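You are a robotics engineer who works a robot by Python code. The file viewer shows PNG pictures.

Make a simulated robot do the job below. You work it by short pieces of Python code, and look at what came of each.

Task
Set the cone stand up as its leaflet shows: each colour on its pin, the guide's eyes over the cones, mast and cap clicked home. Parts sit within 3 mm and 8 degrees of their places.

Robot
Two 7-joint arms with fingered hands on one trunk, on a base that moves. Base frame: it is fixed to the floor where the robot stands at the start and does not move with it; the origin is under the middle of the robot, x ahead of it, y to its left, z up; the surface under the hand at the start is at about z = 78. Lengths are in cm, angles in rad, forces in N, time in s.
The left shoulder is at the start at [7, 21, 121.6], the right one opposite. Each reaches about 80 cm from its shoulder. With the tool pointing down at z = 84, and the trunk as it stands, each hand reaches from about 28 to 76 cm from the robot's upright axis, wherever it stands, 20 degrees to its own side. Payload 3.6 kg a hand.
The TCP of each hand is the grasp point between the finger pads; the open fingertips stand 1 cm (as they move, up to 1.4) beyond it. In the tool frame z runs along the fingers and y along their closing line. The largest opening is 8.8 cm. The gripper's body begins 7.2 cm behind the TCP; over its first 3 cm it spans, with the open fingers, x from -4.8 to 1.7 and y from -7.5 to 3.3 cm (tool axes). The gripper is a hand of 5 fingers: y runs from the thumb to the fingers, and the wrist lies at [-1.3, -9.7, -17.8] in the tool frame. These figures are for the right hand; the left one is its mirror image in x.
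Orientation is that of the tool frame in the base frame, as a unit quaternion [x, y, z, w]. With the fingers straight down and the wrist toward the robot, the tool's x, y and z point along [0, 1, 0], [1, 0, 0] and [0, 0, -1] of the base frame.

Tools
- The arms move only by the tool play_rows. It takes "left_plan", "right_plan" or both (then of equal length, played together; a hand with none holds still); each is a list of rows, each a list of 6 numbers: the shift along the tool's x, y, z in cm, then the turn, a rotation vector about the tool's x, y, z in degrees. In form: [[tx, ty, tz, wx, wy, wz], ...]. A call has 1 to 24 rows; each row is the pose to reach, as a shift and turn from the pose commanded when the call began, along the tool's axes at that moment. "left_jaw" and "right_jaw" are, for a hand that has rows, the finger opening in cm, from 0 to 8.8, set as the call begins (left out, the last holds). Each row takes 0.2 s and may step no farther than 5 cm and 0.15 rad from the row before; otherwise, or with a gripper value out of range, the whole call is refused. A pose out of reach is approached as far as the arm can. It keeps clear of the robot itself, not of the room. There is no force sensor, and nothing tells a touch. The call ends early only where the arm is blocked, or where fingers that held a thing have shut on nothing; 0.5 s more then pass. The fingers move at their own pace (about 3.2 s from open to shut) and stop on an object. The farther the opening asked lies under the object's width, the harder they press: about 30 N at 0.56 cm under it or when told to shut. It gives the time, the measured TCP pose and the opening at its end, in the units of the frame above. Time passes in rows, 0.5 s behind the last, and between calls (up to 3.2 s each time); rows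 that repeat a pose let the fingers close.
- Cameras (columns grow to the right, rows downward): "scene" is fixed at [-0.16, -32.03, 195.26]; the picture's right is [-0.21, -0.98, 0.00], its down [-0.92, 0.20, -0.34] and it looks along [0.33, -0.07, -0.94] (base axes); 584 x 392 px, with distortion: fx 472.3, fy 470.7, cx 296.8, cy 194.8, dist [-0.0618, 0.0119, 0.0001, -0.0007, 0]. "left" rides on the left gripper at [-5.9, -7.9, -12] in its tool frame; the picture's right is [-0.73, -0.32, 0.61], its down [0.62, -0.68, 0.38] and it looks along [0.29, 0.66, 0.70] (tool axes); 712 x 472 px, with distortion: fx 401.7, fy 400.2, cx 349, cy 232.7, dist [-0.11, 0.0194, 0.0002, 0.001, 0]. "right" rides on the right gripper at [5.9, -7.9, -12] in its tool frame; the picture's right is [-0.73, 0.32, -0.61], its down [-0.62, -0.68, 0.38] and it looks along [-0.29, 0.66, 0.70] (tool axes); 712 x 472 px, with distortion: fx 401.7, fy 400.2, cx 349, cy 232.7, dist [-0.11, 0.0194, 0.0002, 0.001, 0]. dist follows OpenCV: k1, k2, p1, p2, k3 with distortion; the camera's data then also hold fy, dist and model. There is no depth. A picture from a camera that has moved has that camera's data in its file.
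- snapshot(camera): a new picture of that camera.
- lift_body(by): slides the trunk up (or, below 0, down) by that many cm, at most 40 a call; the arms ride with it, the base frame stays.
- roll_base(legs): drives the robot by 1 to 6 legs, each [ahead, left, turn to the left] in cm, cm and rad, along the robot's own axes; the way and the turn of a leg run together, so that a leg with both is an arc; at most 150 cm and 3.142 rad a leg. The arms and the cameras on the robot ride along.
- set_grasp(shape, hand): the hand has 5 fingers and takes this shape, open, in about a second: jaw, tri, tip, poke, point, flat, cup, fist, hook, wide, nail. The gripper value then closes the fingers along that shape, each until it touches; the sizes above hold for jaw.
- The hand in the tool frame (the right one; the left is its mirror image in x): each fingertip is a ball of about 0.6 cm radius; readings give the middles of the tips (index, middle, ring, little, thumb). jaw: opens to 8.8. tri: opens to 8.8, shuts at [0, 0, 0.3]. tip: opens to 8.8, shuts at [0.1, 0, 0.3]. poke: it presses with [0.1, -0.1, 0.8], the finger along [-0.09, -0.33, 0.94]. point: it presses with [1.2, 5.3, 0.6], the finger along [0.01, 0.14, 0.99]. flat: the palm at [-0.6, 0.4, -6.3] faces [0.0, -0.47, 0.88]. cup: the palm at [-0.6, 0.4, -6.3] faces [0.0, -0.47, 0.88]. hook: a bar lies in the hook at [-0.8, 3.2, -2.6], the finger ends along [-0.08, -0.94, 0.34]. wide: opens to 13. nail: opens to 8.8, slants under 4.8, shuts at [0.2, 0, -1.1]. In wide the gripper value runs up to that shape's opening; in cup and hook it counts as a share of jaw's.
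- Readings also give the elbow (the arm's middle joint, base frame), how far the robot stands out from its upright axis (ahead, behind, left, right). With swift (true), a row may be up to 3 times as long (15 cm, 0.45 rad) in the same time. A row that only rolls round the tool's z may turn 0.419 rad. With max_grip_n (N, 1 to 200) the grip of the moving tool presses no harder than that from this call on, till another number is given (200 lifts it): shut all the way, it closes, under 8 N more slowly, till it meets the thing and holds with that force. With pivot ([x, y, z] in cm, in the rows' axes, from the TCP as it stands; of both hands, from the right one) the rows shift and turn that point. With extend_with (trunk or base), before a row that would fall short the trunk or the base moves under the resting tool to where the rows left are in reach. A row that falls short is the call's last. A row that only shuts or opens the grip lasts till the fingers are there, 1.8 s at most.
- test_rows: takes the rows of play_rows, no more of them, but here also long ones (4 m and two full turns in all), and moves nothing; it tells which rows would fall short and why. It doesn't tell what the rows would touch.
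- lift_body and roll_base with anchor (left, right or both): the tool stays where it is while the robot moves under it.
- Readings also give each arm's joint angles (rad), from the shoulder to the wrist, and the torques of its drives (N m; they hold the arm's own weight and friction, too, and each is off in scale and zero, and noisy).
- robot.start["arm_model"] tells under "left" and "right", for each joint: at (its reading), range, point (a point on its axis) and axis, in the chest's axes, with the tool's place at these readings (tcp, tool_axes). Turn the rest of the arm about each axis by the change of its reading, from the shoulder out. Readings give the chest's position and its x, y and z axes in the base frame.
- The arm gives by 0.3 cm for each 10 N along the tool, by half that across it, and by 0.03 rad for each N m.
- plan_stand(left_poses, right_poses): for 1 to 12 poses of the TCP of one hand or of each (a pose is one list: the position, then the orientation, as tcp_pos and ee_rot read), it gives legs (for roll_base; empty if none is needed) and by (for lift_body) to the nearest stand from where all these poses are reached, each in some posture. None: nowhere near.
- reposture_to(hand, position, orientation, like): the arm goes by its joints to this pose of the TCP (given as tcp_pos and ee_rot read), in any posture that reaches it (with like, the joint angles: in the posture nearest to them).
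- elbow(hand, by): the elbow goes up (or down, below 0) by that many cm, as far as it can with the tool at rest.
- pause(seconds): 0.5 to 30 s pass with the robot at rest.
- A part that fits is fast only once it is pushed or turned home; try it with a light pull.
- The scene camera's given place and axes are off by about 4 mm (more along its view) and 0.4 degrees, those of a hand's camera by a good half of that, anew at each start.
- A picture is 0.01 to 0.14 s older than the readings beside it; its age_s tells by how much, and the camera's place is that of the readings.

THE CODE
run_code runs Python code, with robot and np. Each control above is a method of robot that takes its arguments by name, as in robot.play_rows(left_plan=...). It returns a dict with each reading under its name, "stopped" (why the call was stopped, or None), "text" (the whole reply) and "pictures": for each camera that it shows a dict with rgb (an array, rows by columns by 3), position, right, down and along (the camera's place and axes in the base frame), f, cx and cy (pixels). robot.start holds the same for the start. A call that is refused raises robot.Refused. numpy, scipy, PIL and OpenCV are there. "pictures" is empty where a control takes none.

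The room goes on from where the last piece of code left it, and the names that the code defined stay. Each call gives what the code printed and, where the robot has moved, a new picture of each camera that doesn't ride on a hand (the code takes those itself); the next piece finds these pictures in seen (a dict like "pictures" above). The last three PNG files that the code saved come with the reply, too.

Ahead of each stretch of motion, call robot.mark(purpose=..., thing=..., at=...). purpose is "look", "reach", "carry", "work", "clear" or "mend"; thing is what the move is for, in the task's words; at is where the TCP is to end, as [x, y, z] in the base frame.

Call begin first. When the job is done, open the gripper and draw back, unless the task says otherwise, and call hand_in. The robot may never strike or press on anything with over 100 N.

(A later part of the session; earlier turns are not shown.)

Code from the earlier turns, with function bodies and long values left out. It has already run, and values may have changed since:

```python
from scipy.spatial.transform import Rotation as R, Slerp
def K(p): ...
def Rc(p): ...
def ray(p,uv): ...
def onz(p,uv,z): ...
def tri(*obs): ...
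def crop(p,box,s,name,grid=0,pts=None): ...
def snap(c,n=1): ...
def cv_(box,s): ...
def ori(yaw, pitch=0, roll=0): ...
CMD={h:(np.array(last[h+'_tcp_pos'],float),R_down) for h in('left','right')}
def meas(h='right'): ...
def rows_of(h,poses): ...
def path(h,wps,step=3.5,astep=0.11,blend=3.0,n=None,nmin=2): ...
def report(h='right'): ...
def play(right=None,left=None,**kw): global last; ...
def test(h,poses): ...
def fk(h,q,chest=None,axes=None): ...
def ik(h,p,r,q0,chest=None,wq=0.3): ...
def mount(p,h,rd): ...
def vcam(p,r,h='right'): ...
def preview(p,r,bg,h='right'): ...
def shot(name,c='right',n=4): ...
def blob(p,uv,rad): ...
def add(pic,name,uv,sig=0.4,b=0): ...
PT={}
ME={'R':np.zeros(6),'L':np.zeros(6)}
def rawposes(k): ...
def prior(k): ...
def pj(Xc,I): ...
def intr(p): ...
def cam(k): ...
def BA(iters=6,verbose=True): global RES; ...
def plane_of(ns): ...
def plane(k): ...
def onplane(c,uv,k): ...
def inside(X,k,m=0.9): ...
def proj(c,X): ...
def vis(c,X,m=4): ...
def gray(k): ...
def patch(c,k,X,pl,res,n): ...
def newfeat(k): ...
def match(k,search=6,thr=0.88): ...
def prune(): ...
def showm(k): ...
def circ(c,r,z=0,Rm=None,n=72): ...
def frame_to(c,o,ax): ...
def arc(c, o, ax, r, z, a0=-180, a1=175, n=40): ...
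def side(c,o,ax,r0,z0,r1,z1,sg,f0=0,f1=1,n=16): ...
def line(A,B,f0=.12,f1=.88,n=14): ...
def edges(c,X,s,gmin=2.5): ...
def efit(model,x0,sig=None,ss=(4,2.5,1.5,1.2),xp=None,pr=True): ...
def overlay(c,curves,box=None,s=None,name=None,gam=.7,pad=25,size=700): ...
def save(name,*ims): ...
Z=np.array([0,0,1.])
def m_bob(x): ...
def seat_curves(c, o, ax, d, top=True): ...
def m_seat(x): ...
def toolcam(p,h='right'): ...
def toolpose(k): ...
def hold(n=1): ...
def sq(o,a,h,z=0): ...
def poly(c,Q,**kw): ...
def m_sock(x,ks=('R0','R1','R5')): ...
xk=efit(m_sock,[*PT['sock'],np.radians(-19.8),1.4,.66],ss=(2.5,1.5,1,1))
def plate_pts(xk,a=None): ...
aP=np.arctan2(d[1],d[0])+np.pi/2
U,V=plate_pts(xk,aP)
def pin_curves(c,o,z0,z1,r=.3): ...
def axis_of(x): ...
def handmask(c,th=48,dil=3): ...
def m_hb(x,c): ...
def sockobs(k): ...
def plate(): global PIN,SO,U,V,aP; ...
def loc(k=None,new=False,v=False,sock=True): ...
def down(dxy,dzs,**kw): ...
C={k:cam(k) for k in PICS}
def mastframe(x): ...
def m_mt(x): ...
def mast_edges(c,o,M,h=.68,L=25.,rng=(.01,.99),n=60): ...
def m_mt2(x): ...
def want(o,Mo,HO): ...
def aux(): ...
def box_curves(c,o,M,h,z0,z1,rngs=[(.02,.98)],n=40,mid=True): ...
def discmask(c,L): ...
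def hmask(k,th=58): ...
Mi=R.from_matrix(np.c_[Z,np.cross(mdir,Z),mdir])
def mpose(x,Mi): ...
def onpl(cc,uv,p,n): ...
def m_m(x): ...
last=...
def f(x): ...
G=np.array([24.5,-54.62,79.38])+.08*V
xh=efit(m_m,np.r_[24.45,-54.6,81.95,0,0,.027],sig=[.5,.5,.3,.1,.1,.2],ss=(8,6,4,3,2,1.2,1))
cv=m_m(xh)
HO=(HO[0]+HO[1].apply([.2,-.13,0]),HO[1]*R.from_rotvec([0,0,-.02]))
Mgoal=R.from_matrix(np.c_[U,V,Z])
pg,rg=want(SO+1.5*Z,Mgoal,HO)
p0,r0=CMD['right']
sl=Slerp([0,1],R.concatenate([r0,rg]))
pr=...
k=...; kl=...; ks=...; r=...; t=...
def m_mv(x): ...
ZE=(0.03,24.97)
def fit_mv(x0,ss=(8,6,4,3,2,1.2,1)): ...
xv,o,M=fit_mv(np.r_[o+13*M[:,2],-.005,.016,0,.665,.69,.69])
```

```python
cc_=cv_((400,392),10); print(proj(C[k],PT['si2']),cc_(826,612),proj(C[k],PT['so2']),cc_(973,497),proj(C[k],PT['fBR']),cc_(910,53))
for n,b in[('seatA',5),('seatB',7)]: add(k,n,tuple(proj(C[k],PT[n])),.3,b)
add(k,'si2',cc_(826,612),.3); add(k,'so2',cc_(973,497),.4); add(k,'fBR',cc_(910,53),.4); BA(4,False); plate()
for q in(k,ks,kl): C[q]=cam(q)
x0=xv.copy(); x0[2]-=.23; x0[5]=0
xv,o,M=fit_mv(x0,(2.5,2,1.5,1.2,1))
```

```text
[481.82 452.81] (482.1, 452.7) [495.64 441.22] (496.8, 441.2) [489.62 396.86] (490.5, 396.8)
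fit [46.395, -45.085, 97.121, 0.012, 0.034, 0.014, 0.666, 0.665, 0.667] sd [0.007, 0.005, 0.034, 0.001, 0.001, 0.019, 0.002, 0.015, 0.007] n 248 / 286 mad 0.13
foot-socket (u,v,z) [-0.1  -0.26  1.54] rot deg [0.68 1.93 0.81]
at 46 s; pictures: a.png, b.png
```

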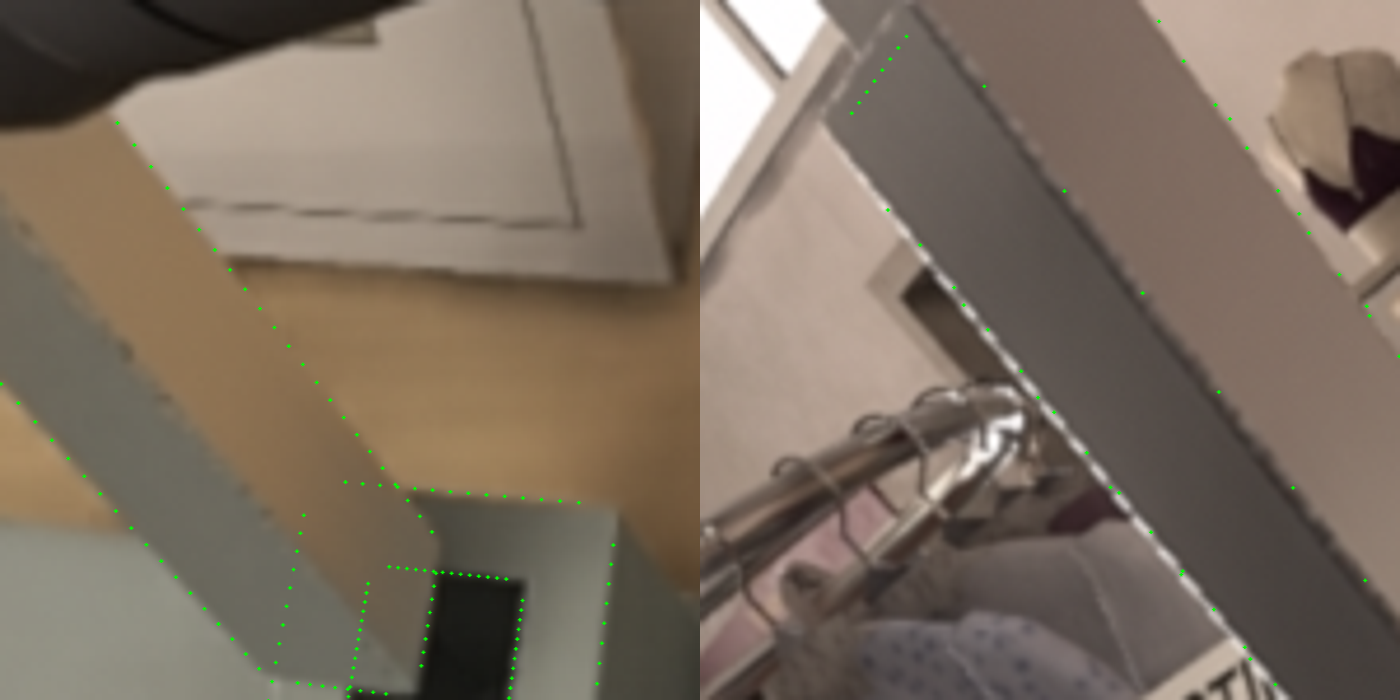

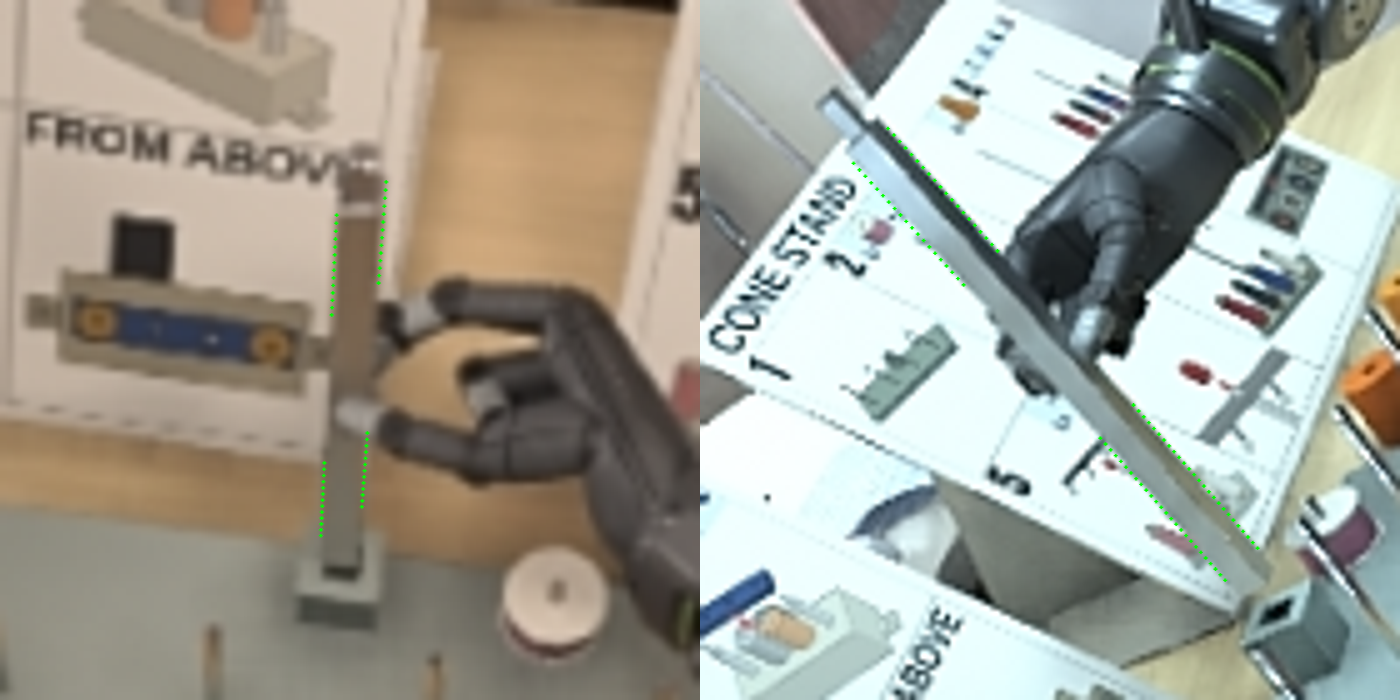

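```python
def corr(o,rv,goal):
    # pose command that takes point o to goal and undoes the rotation rv
    p,r=CMD['right']; D=R.from_rotvec(-np.array(rv)); return np.array(goal)+D.apply(p-o),D*r
pg,rg=corr(o,[xv[3],xv[4],0.004],SO+.28*Z+.01*U)
play(right=path('right',[(pg,rg)],step=.8,astep=.03)); print(last['right_fingertips'])
k=loc(sock=False); ks,kl=aux()
for n,b in[('seatA',5),('seatB',7)]: add(k,n,tuple(proj(C[k],PT[n])),.3,b)
BA(4,False); plate()
for q in(k,ks,kl): C[q]=cam(q)
ZE=(0.0,)
xv,o,M=fit_mv(np.r_[SO+13.28*Z,0,0,0,xv[6:]],(4,2.5,2,1.5,1.2,1))
crop(C[k],(400,392,520,472),10,'c.png')
```

```text
right t 47.4 stop None tcp [ 45.76 -45.54  95.96] meas-cmd [-0.02  0.01  0.08] rot err(base,deg) [-0.09  0.23  0.14] open 0.95
   q [0.082, 1.534, -0.806, 1.408, 0.559, 0.815, 2.114] tau [5.94, 13.62, 4.95, -0.97, 0.36, 0.68, -0.07] elbow [9.23, -51.45, 118.74] chest [0.18, -0.1, 121.56]
[[0.62, 1.12, 0.34], [-0.65, 1.11, 0.27], [-2.1, -0.36, -5.56], [-3.15, -0.47, -5.94], [-0.05, -1.12, 0.28]]
R18 mount [  5.87  -7.83 -11.91] [-0.06  0.16  0.08]
R18 n 107 sock 0 med 0.08 tool [ 45.85 -45.56  95.95] true-cmd [ 0.07 -0.01  0.07] [-0.1   0.28  0.1 ] true-read [ 0.09 -0.02 -0.01]
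L10 mount [ -5.83  -8.13 -12.08] [-0.1   0.08  0.18]
L10 n 172 sock 0 med 0.07 tool [ 39.89  23.95 114.05] true-cmd [-0.11 -0.05  0.05] [ 0.03 -0.07  0.03] true-read [-0.    0.11  0.01]
fit [46.107, -45.051, 94.918, 0.0, -0.043, 0.001, 0.669, 0.665, 0.657] sd [0.009, 0.005, 0.041, 0.001, 0.001, 0.02, 0.002, 0.016, 0.008] n 231 / 270 mad 0.11
foot-socket (u,v,z) [-0.21  0.46 -0.66] rot deg [ 0.02 -2.46  0.06]
at 47 s; pictures: scene, a.png, b.png, c.png
```

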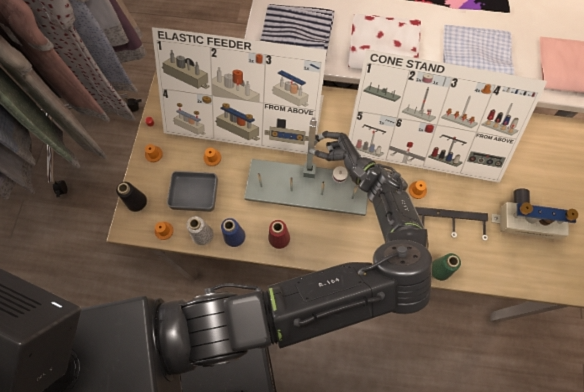

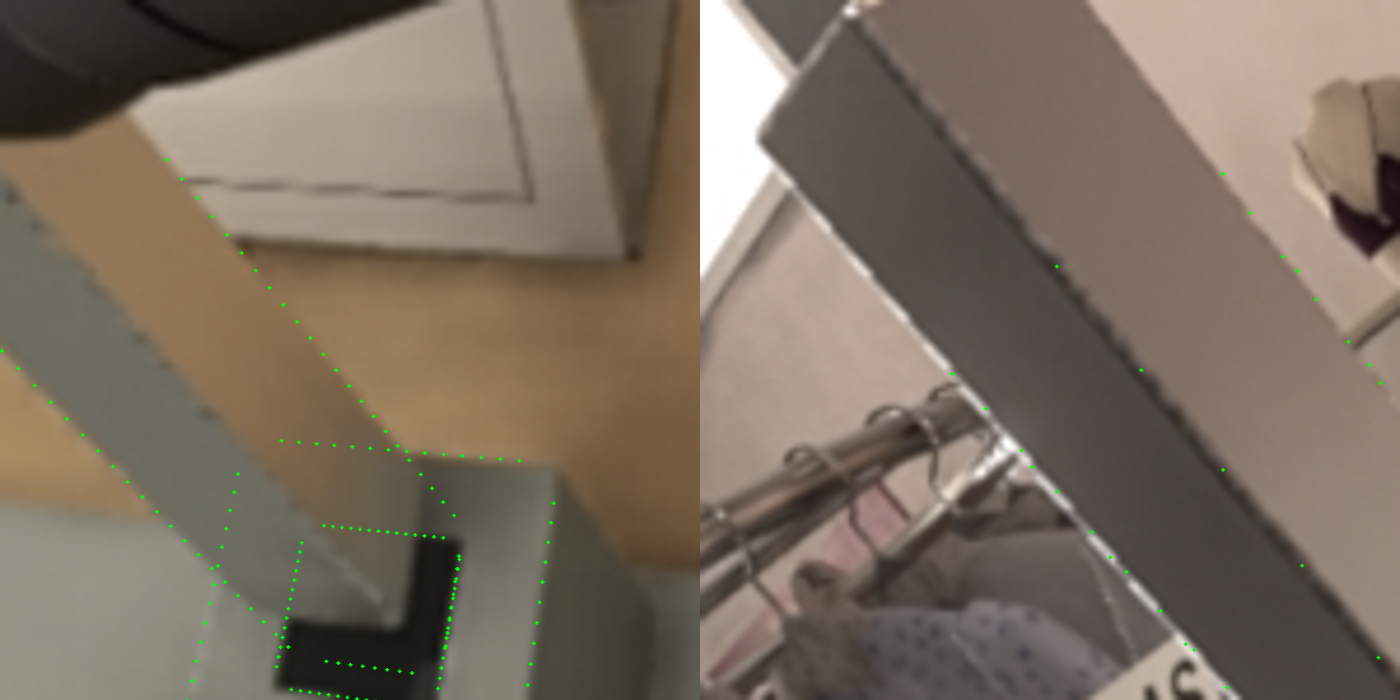

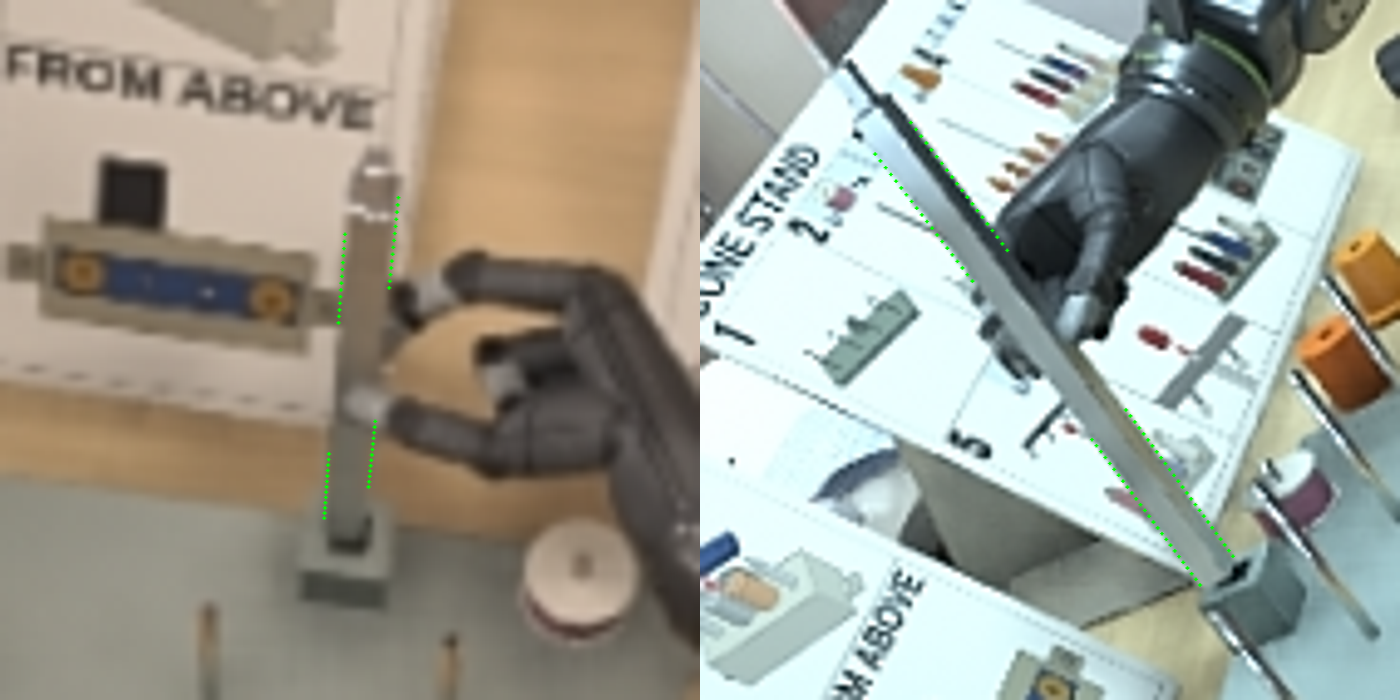

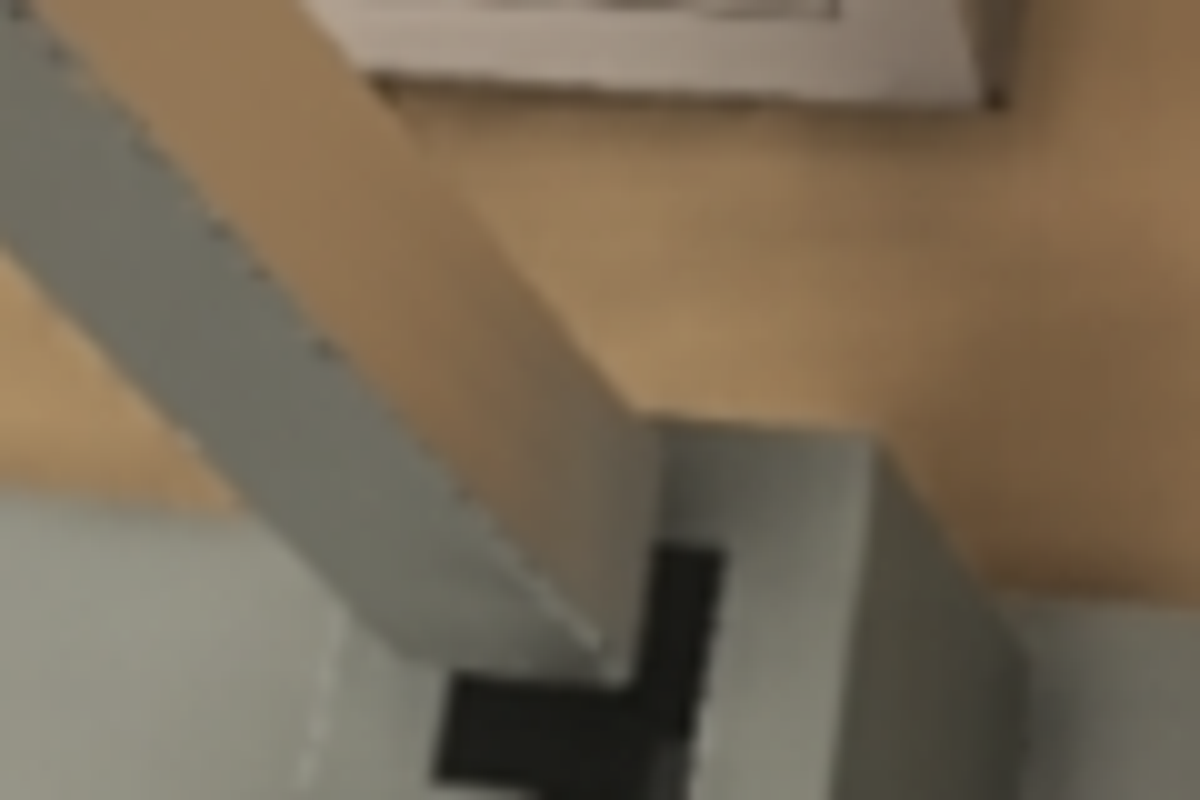

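```python
x0=xv.copy(); x0[:3]+=.95*M[:,2]
xv,o,M=fit_mv(x0,(2.5,2,1.5,1.2,1))
def refresh():
    for q,cn in((k,'right'),(ks,'scene'),(kl,'left')):
        C[q]=dict(C[q]); C[q]['rgb']=snap(cn,3)['rgb']; C[q].pop('_f',None)
for i in range(2):
    last=robot.pause(seconds=0.5); print(last['clock'],last['right_opening'],last['right_fingertips']); refresh()
    ZE=(); x1=efit(m_mv,xv,sig=[.5,.5,.01,.1,.1,.01,.001,.001,.001],ss=(10,7,4,2,1.2),pr=False); ZE=(0.,)
    xv,o,M=fit_mv(x1,(2,1.5,1.2,1))
```

```text
fit [46.065, -45.053, 95.942, 0.0, -0.043, 0.025, 0.667, 0.677, 0.661] sd [0.009, 0.005, 0.035, 0.001, 0.001, 0.016, 0.002, 0.015, 0.008] n 243 / 270 mad 0.12
foot-socket (u,v,z) [-0.2   0.42  0.36] rot deg [ 0.   -2.48  1.42]
47.9 0.94 [[0.62, 1.12, 0.34], [-0.65, 1.11, 0.27], [-2.1, -0.36, -5.56], [-3.15, -0.47, -5.94], [-0.05, -1.12, 0.28]]
fit [46.085, -45.037, 95.919, 0.002, -0.036, 0.023, 0.667, 0.675, 0.664] sd [0.009, 0.005, 0.035, 0.001, 0.001, 0.016, 0.002, 0.015, 0.008] n 247 / 270 mad 0.12
foot-socket (u,v,z) [-0.21  0.33  0.34] rot deg [ 0.11 -2.06  1.32]
48.4 0.94 [[0.62, 1.12, 0.34], [-0.65, 1.11, 0.27], [-2.1, -0.36, -5.56], [-3.15, -0.47, -5.94], [-0.05, -1.12, 0.28]]
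fit [46.084, -45.038, 95.909, 0.002, -0.036, 0.028, 0.667, 0.672, 0.66] sd [0.009, 0.005, 0.035, 0.001, 0.001, 0.016, 0.001, 0.015, 0.008] n 249 / 270 mad 0.13
foot-socket (u,v,z) [-0.22  0.34  0.33] rot deg [ 0.13 -2.08  1.59]
at 48 s; pictures: scene, a.png, b.png
```

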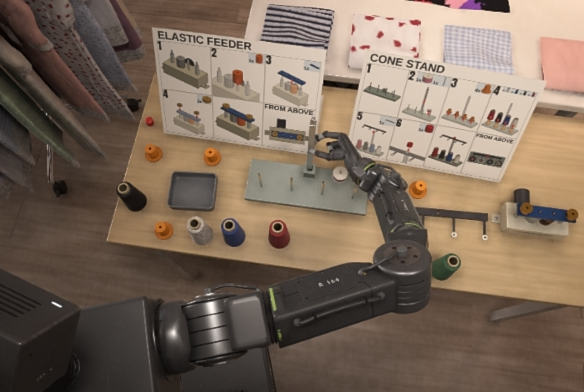

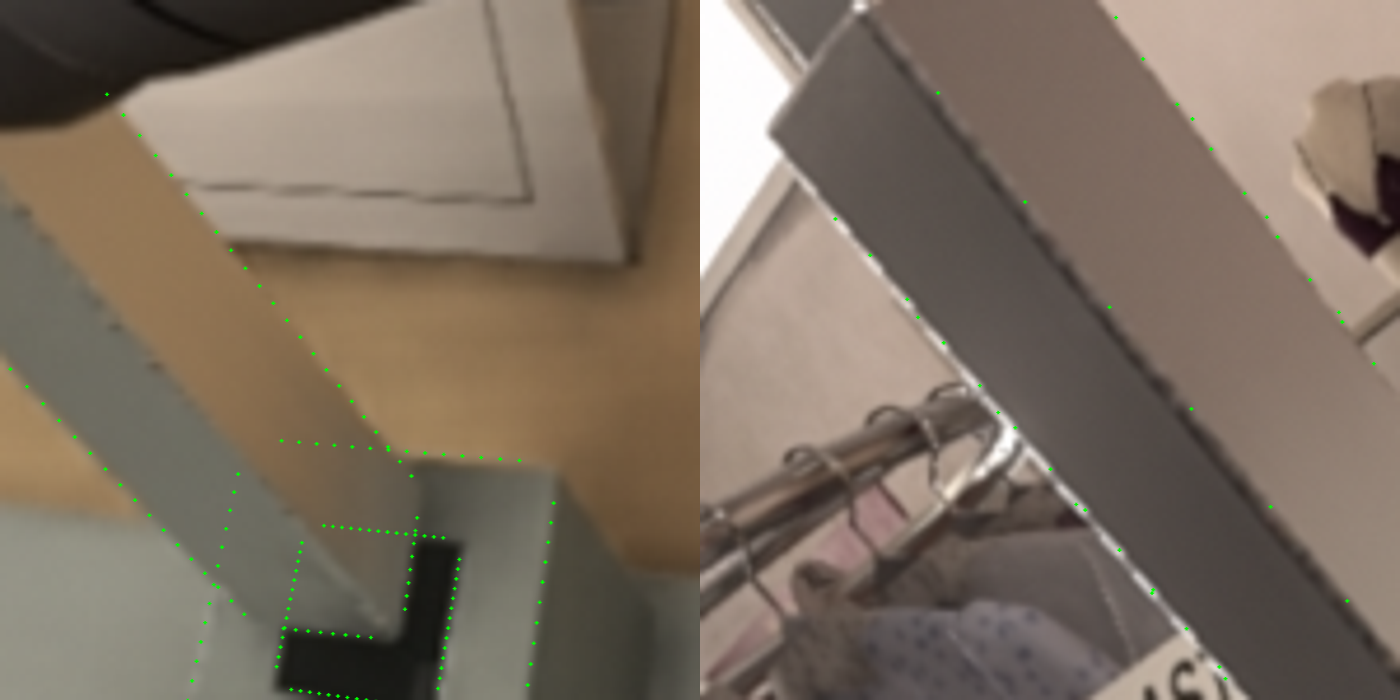

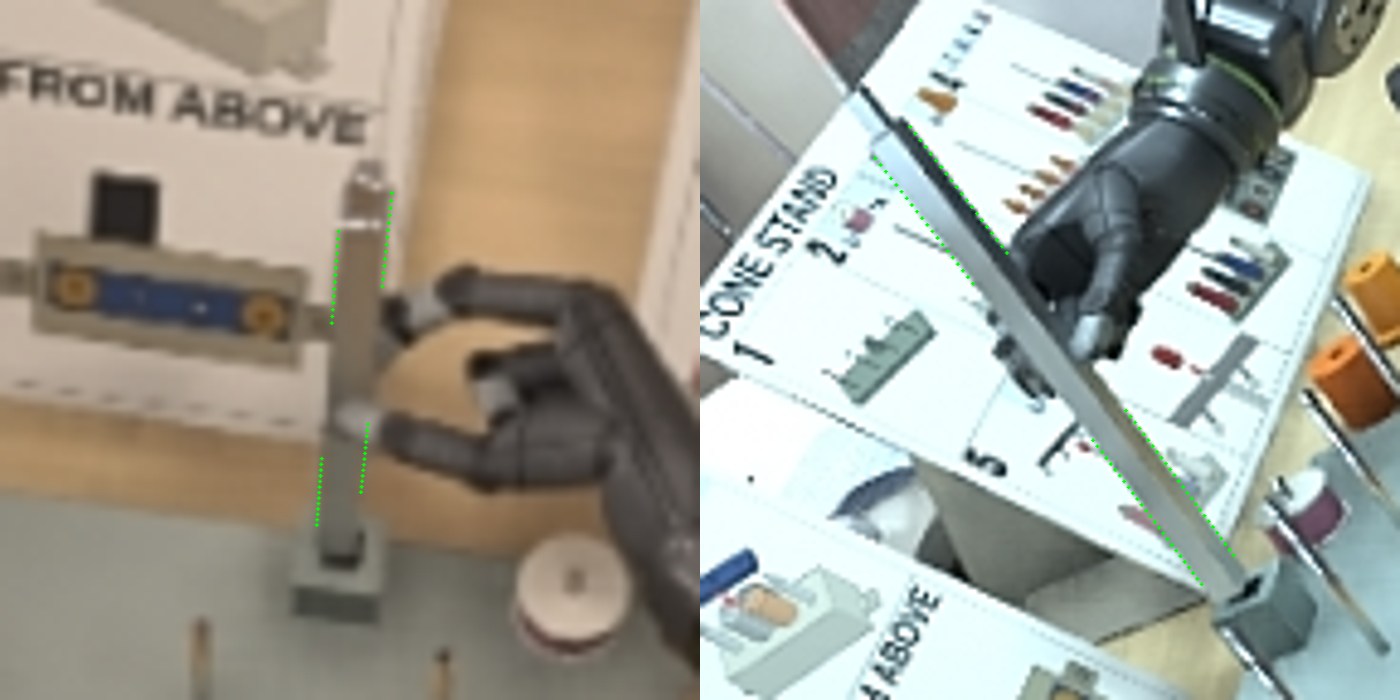

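```python
def sockobs2(k,which):
    # socket edges that are not hidden: returns the shift of the socket in this picture
    c=C[k]
    def mod(x):
        Po=poly(c,sq(SO+x[0]*U+x[1]*V,aP,xk[4]),f0=.6,f1=.92); Pi=poly(c,sq(SO+x[0]*U+x[1]*V,aP,xk[4]),f0=.06,f1=.3)
        return [Po[1],Pi[2]]
    return efit(mod,[0,0],ss=(2,1.2),pr=False)
ds=sockobs2(k,0); print(ds)
pg,rg=corr(o,[xv[3]*.6,xv[4]*.6,0.012],SO+.17*Z+ds[0]*U+ds[1]*V)
play(right=path('right',[(pg,rg)],n=5)); print(last['right_fingertips'])
def look_mast(x0):
    global k,ks,kl,ZE
    k=loc(sock=False); ks,kl=aux()
    for n,b in[('seatA',5),('seatB',7)]: add(k,n,tuple(proj(C[k],PT[n])),.3,b)
    BA(4,False); plate()
    for q in(k,ks,kl): C[q]=cam(q)
    ze=ZE; ZE=(); x1=efit(m_mv,x0,sig=[.5,.5,.01,.1,.1,.01,.001,.001,.001],ss=(10,7,4,2,1.2),pr=False); ZE=ze
    print('socket shift',sockobs2(k,0))
    return fit_mv(x1,(2,1.5,1.2,1))
xv,o,M=look_mast(np.r_[SO+13.17*Z+[-.18,0,0],xv[3]*.4,xv[4]*.4,0.01,xv[6:]])
```

```text
[ 0.01 -0.05]
right t 49.9 stop None tcp [ 45.75 -45.51  95.84] meas-cmd [0.13 0.1  0.11] rot err(base,deg) [0.08 0.15 0.06] open 0.93
   q [0.077, 1.545, -0.812, 1.421, 0.571, 0.799, 2.119] tau [5.92, 14.41, 4.84, -0.87, 0.38, 0.68, -0.05] elbow [9.27, -51.76, 119.03] chest [0.18, -0.1, 121.56]
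[[0.62, 1.12, 0.34], [-0.65, 1.11, 0.27], [-2.1, -0.36, -5.56], [-3.15, -0.47, -5.94], [-0.05, -1.12, 0.28]]
R19 mount [  5.8   -7.89 -12.01] [0.   0.32 0.17]
R19 n 112 sock 0 med 0.09 tool [ 45.74 -45.57  95.79] true-cmd [0.12 0.04 0.06] [0.22 0.19 0.12] true-read [-0.01 -0.06 -0.05]
L11 mount [ -5.84  -8.13 -12.08] [-0.1   0.08  0.19]
L11 n 174 sock 0 med 0.06 tool [ 39.89  23.95 114.05] true-cmd [-0.11 -0.05  0.05] [ 0.04 -0.06  0.03] true-read [-0.01  0.11  0.01]
socket shift [ 0.01 -0.02]
fit [45.954, -45.071, 95.776, 0.007, -0.016, 0.008, 0.666, 0.676, 0.67] sd [0.008, 0.005, 0.035, 0.001, 0.001, 0.017, 0.002, 0.015, 0.008] n 242 / 270 mad 0.13
foot-socket (u,v,z) [-0.09 -0.03  0.17] rot deg [ 0.37 -0.9   0.43]
at 50 s; pictures: scene, a.png, b.png
```

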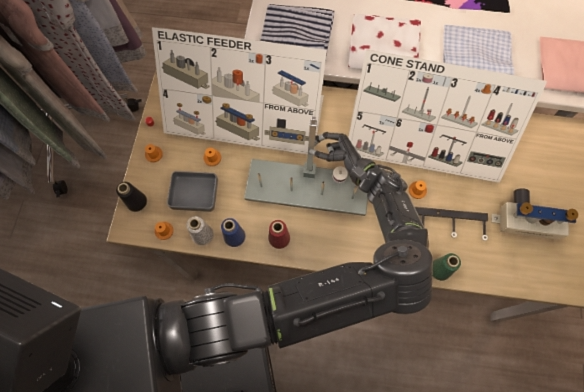

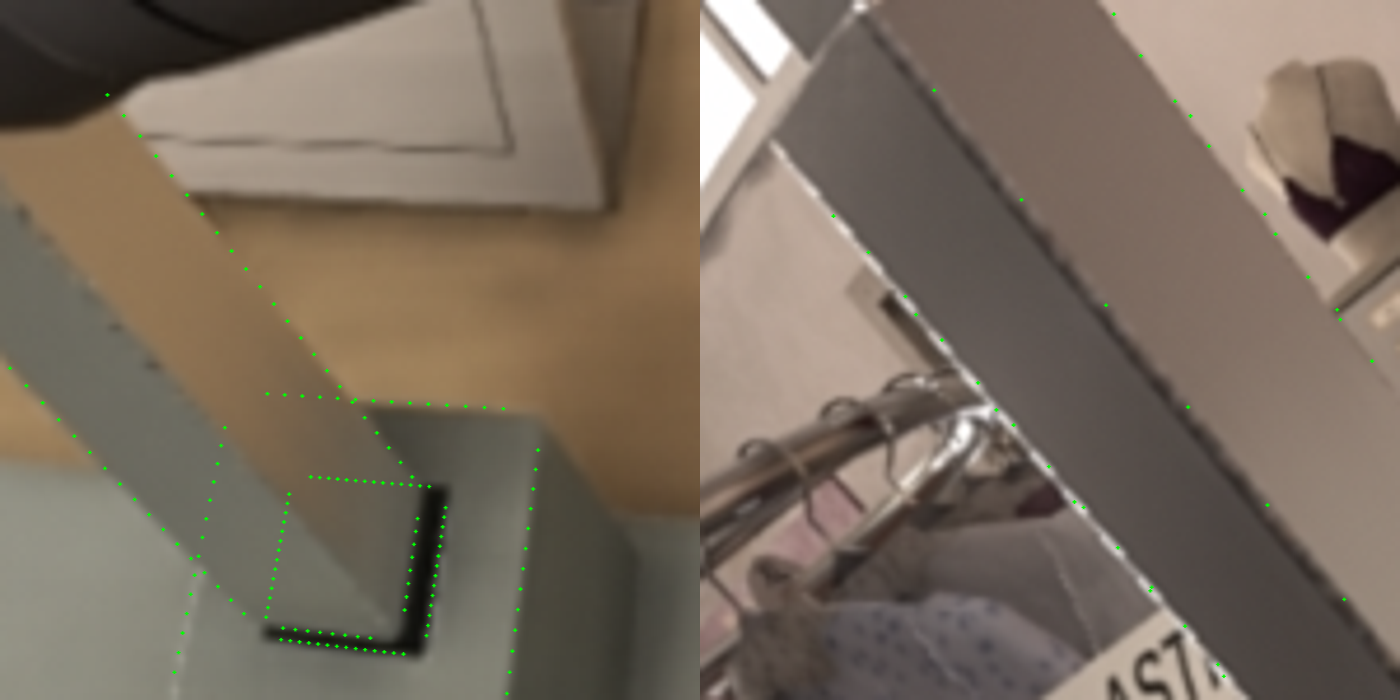

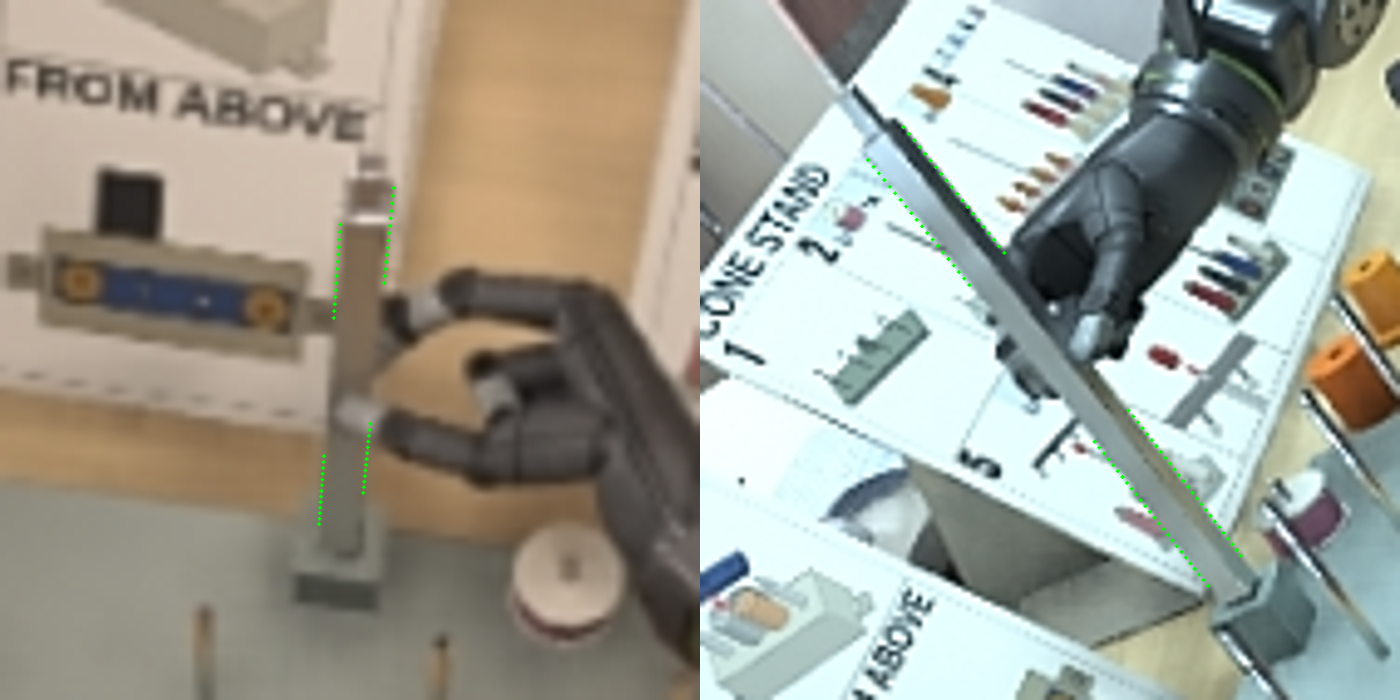

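```python
d=.105*U-.01*V
down(d,[0.02,0.05,.15,.3,.5]); print(last['right_fingertips'])
ZE=(25.1,)
x0=xv.copy(); x0[:3]+=d-.5*Z
xv,o,M=look_mast(x0)
```

```text
right t 51.3 stop None tcp [ 45.74 -45.67  95.26] meas-cmd [0.17 0.03 0.03] rot err(base,deg) [0.21 0.24 0.04] open 0.95
   q [0.075, 1.531, -0.812, 1.405, 0.56, 0.805, 2.121] tau [5.9, 13.68, 4.84, -0.98, 0.38, 0.69, -0.1] elbow [9.21, -51.73, 118.24] chest [0.18, -0.1, 121.56]
[[0.68, 1.08, 0.23], [-0.65, 1.11, 0.27], [-2.1, -0.36, -5.56], [-3.15, -0.47, -5.94], [-0.05, -1.12, 0.28]]
R20 mount [  5.86  -7.87 -12.05] [ 0.07  0.23 -0.03]
R20 n 111 sock 0 med 0.08 tool [ 45.68 -45.66  95.27] true-cmd [0.11 0.04 0.04] [0.28 0.25 0.13] true-read [-0.06  0.01  0.01]
L12 mount [ -5.82  -8.13 -12.09] [-0.09 -0.03  0.15]
L12 n 179 sock 0 med 0.07 tool [ 39.89  23.94 114.04] true-cmd [-0.11 -0.06  0.04] [ 0.04 -0.07  0.04] true-read [-0.01  0.1  -0.  ]
socket shift [ 0.02 -0.01]
fit [45.867, -45.171, 95.285, 0.003, -0.024, 0.022, 0.665, 0.688, 0.666] sd [0.008, 0.005, 0.006, 0.001, 0.001, 0.024, 0.002, 0.019, 0.008] n 232 / 270 mad 0.13
foot-socket (u,v,z) [ 0.03  0.03 -0.32] rot deg [ 0.2  -1.35  1.27]
at 51 s; pictures: scene, a.png, b.png
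```

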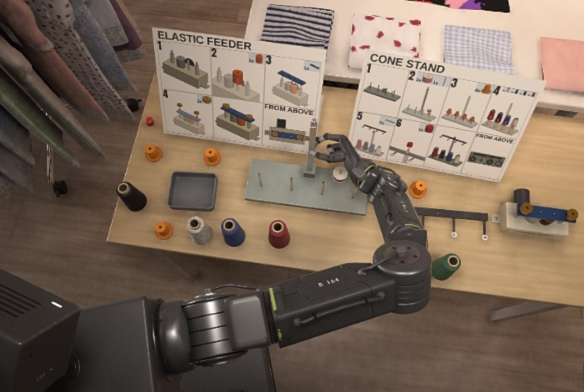

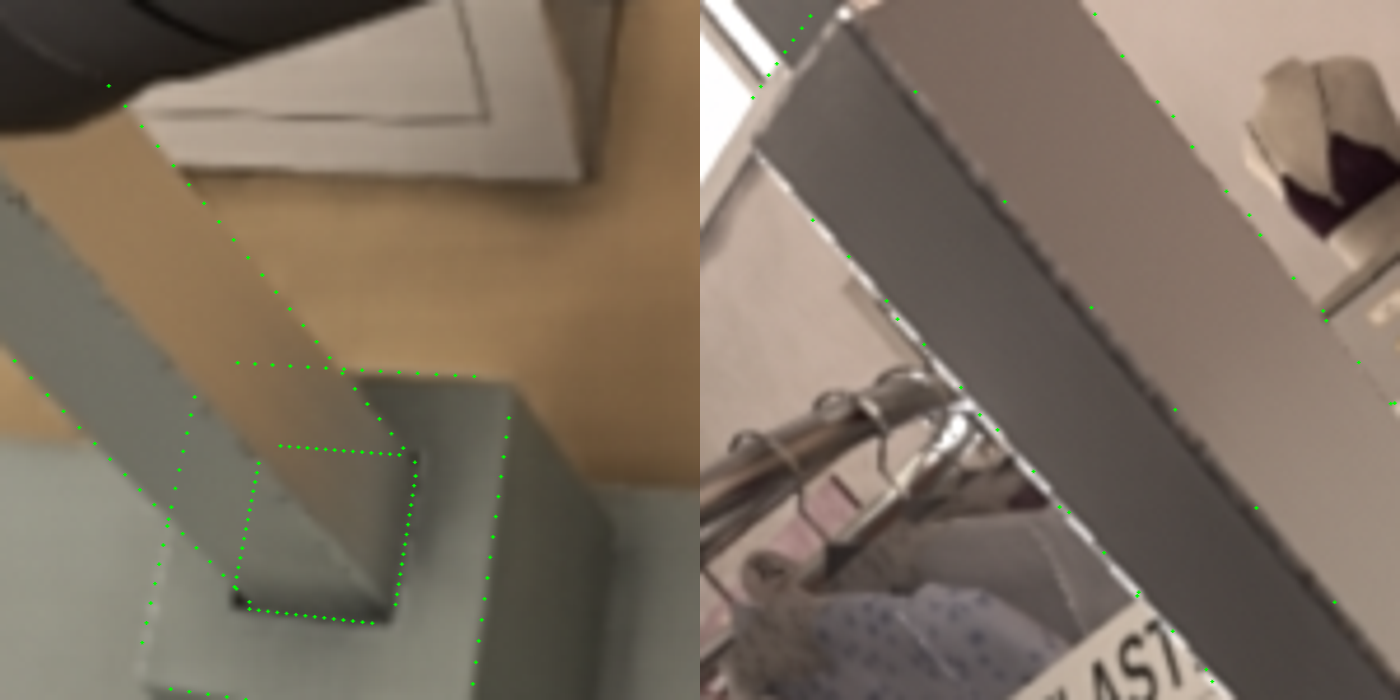

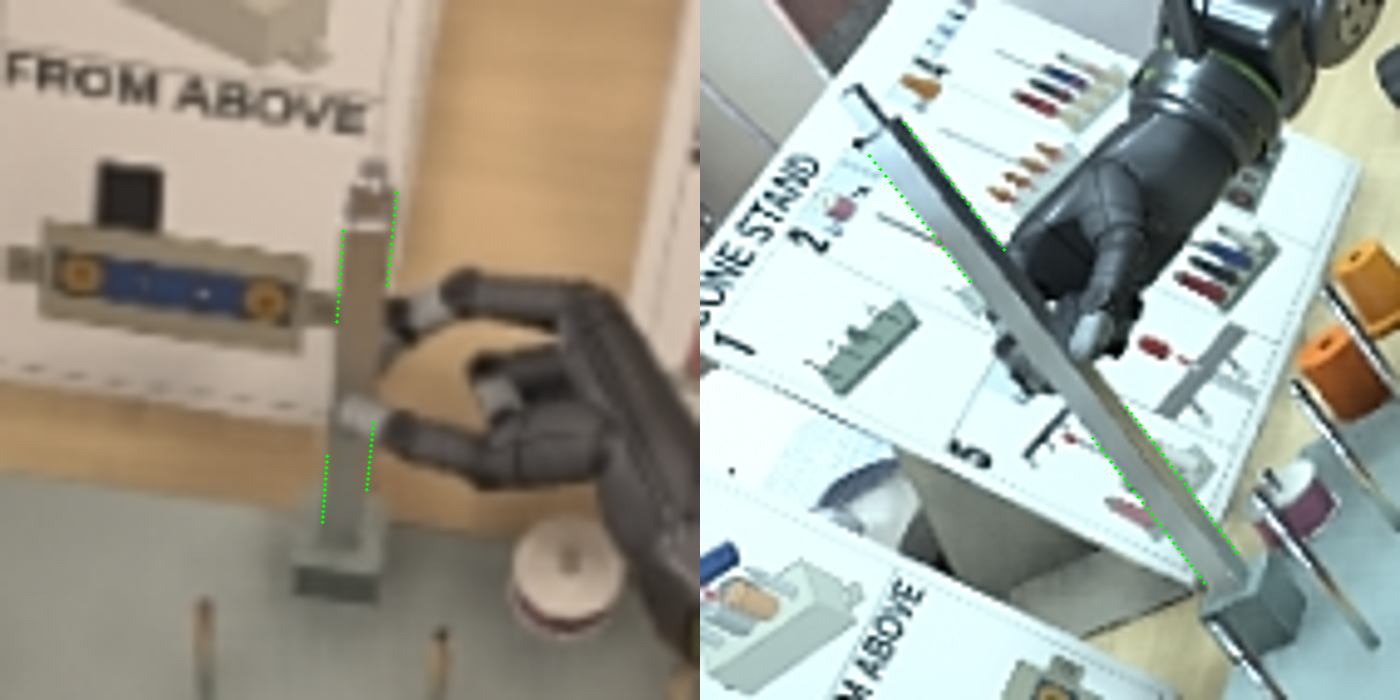

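```python
p,r=CMD['right']; d=np.r_[(SO-xv[:3])[:2],0]
robot.mark(purpose="work",thing="mast",at=list(p+d-2.9*Z))
D=R.from_rotvec([-.002,.012,0])
play(right=[(p+d*f-z*Z,R.from_rotvec(D.as_rotvec()*f)*r) for f,z in[(.4,.15),(.8,.5),(1,1.0),(1,1.5),(1,2.0),(1,2.4),(1,2.65)]]); print(last['right_fingertips'])
ZE=(25.0,)
xv,o,M=look_mast(np.r_[SO+(13-.32-2.65)*Z,0,0,0,xv[6:]])
c=C[k]; save('a.png',overlay(c,m_mv(xv)+poly(c,sq(SO,aP,1.5)),(0,0,712,472),2,gam=1))
```

```text
right t 53.0 stop None tcp [ 45.98 -45.65  92.67] meas-cmd [ 0.12 -0.04  0.09] rot err(base,deg) [-0.01  0.24  0.3 ] open 0.95
   q [0.101, 1.445, -0.813, 1.332, 0.471, 0.799, 2.154] tau [5.41, 13.32, 4.22, -0.75, 0.25, 0.52, -0.12] elbow [9.79, -51.07, 115.69] chest [0.17, -0.09, 121.56]
[[0.68, 1.08, 0.23], [-0.65, 1.11, 0.27], [-2.1, -0.36, -5.56], [-3.15, -0.47, -5.94], [-0.05, -1.12, 0.28]]
R21 mount [  5.98  -7.93 -11.93] [-0.14  0.15  0.05]
R21 n 121 sock 0 med 0.08 tool [ 45.97 -45.61  92.69] true-cmd [0.11 0.01 0.11] [0.04 0.28 0.19] true-read [-0.01  0.04  0.02]
L13 mount [ -5.86  -8.12 -12.07] [-0.1   0.11  0.08]
L13 n 177 sock 0 med 0.07 tool [ 39.9   23.96 114.04] true-cmd [-0.1  -0.04  0.04] [ 0.03 -0.06  0.03] true-read [ 0.02  0.11 -0.  ]
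socket shift [ 0.02 -0.01]
fit [46.157, -45.104, 92.646, 0.002, -0.003, 0.014, 0.665, 0.676, 0.665] sd [0.009, 0.006, 0.5, 0.001, 0.001, 0.026, 0.002, 0.019, 0.009] n 212 / 270 mad 0.15
foot-socket (u,v,z) [-0.02  0.04 -2.96] rot deg [ 0.11 -0.2   0.82]
at 53 s; pictures: scene, b.png, a.png
```

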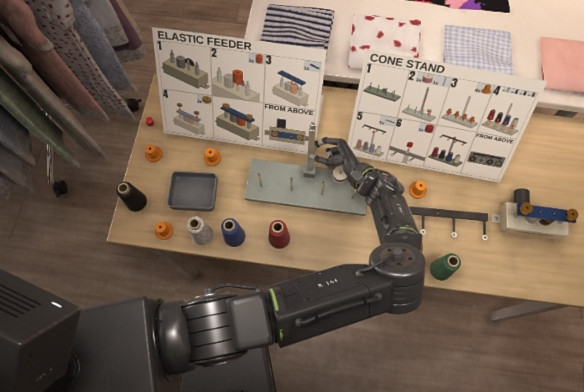

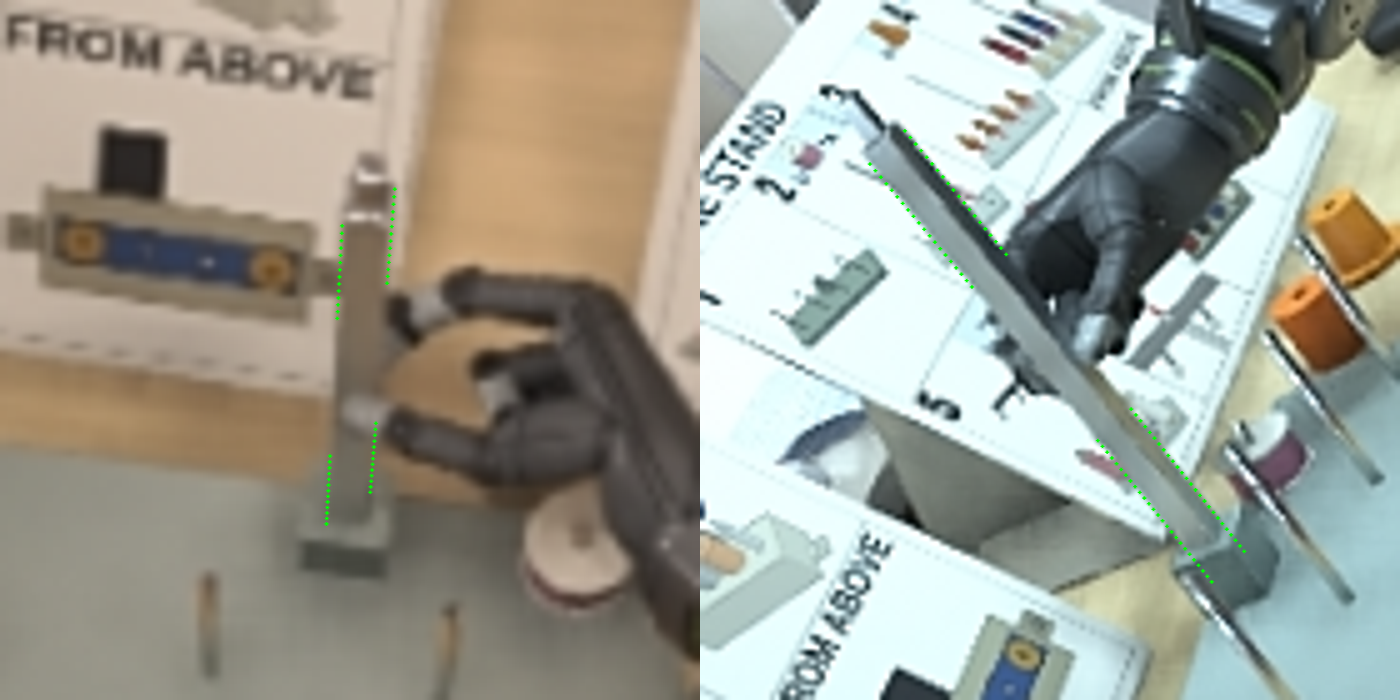

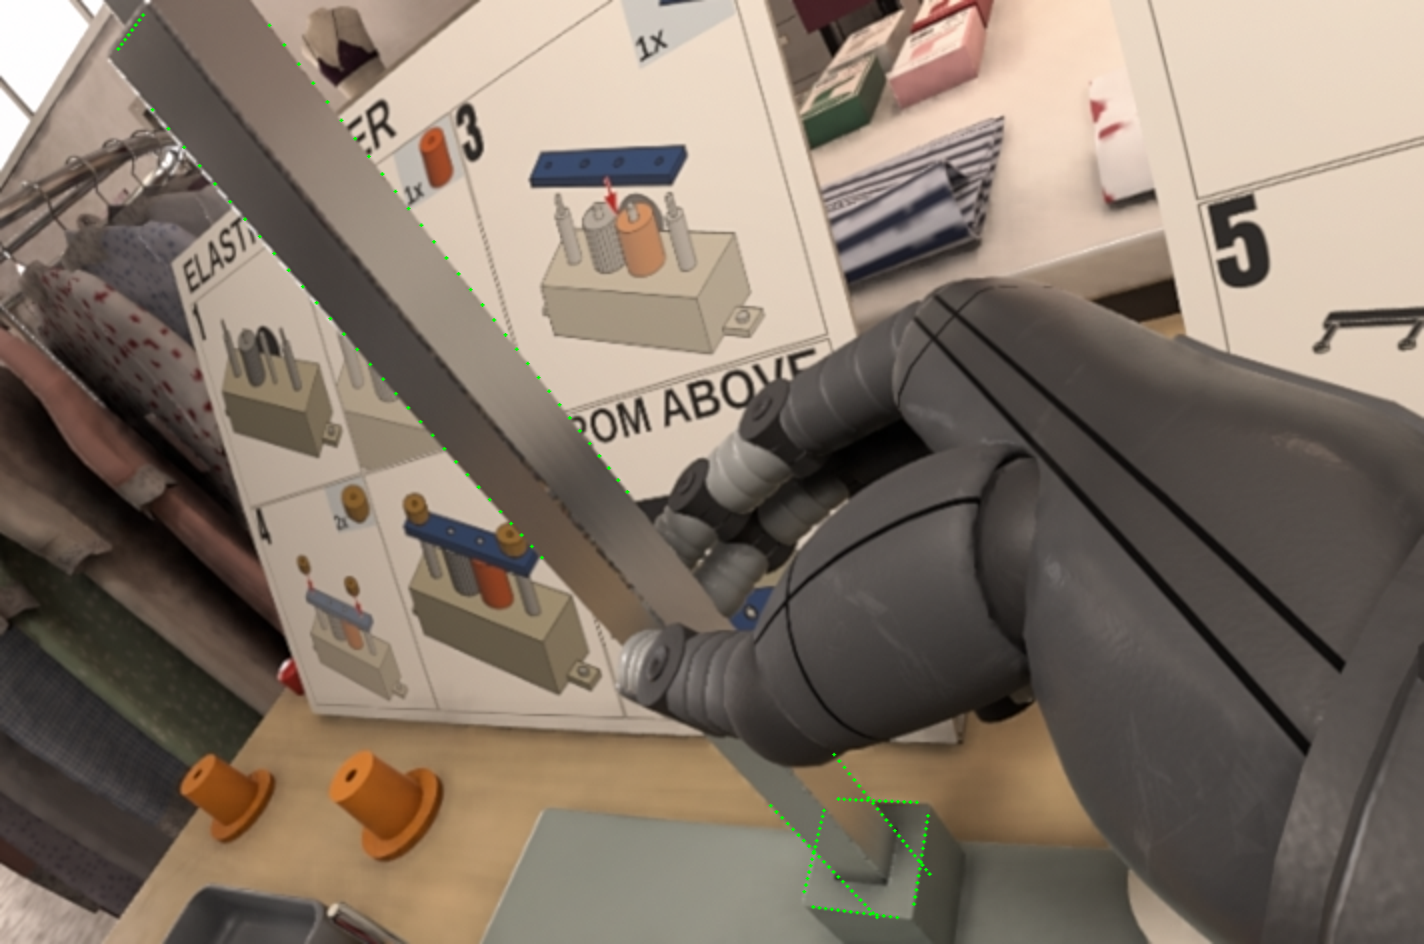

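```python
print(SO,ME['R'],PT['seatA'],PT['p1b'])
def shoulder_view(k,z):
    c=C[k]; o=np.r_[xv[:2]+M[:2,2]*12,z]; return overlay(c,[e for dz in(0,.2,-.2) for e in poly(c,sq(o+dz*Z,aP,.68))[:2]],gam=1,size=460,pad=10)
z0=SO[2]+22; a0=shoulder_view(k,z0)
down((0,0),[.2,.4,.55]); print(last['right_fingertips'])
ZE=(); xv,o,M=look_mast(xv); 
save('a.png',a0,shoulder_view(k,z0),shoulder_view(kl,z0))
```

```text
[ 46.15 -45.08  82.61] [-0.11  0.2   0.37 -0.   -0.   -0.  ] [60.83 -4.67 81.84] [ 44.93 -31.84  79.69]
right t 53.9 stop None tcp [ 46.07 -45.62  92.29] meas-cmd [ 0.21 -0.01  0.26] rot err(base,deg) [0.11 0.02 0.14] open 0.93
   q [0.106, 1.429, -0.813, 1.314, 0.457, 0.806, 2.159] tau [2.94, 11.32, 1.62, -1.1, -0.63, -0.61, -0.3] elbow [9.9, -51.23, 115.62] chest [0.0, 0.06, 121.61]
[[0.68, 1.08, 0.23], [-0.65, 1.11, 0.27], [-2.1, -0.36, -5.56], [-3.15, -0.47, -5.94], [0.13, -1.08, 0.28]]
R22 mount [  6.05  -7.9  -12.03] [0.   0.21 0.1 ]
R22 n 121 sock 0 med 0.08 tool [ 45.99 -45.59  92.39] true-cmd [0.13 0.02 0.36] [0.14 0.08 0.16] true-read [-0.08  0.03  0.1 ]
L14 mount [ -6.05  -8.08 -12.12] [-0.14  0.01  0.04]
L14 n 178 sock 0 med 0.07 tool [ 39.83  24.03 114.03] true-cmd [-0.17  0.03  0.03] [-0.01 -0.1   0.03] true-read [-0.04  0.07  0.06]
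socket shift [ 0.02 -0.01]
fit [46.185, -45.079, 92.638, 0.001, 0.003, 0.017, 0.664, 0.68, 0.67] sd [0.009, 0.006, 0.5, 0.001, 0.001, 0.026, 0.002, 0.019, 0.009] n 204 / 254 mad 0.16
foot-socket (u,v,z) [-0.   -0.   -2.97] rot deg [0.04 0.15 0.97]
at 54 s; pictures: scene, b.png, a.png
```

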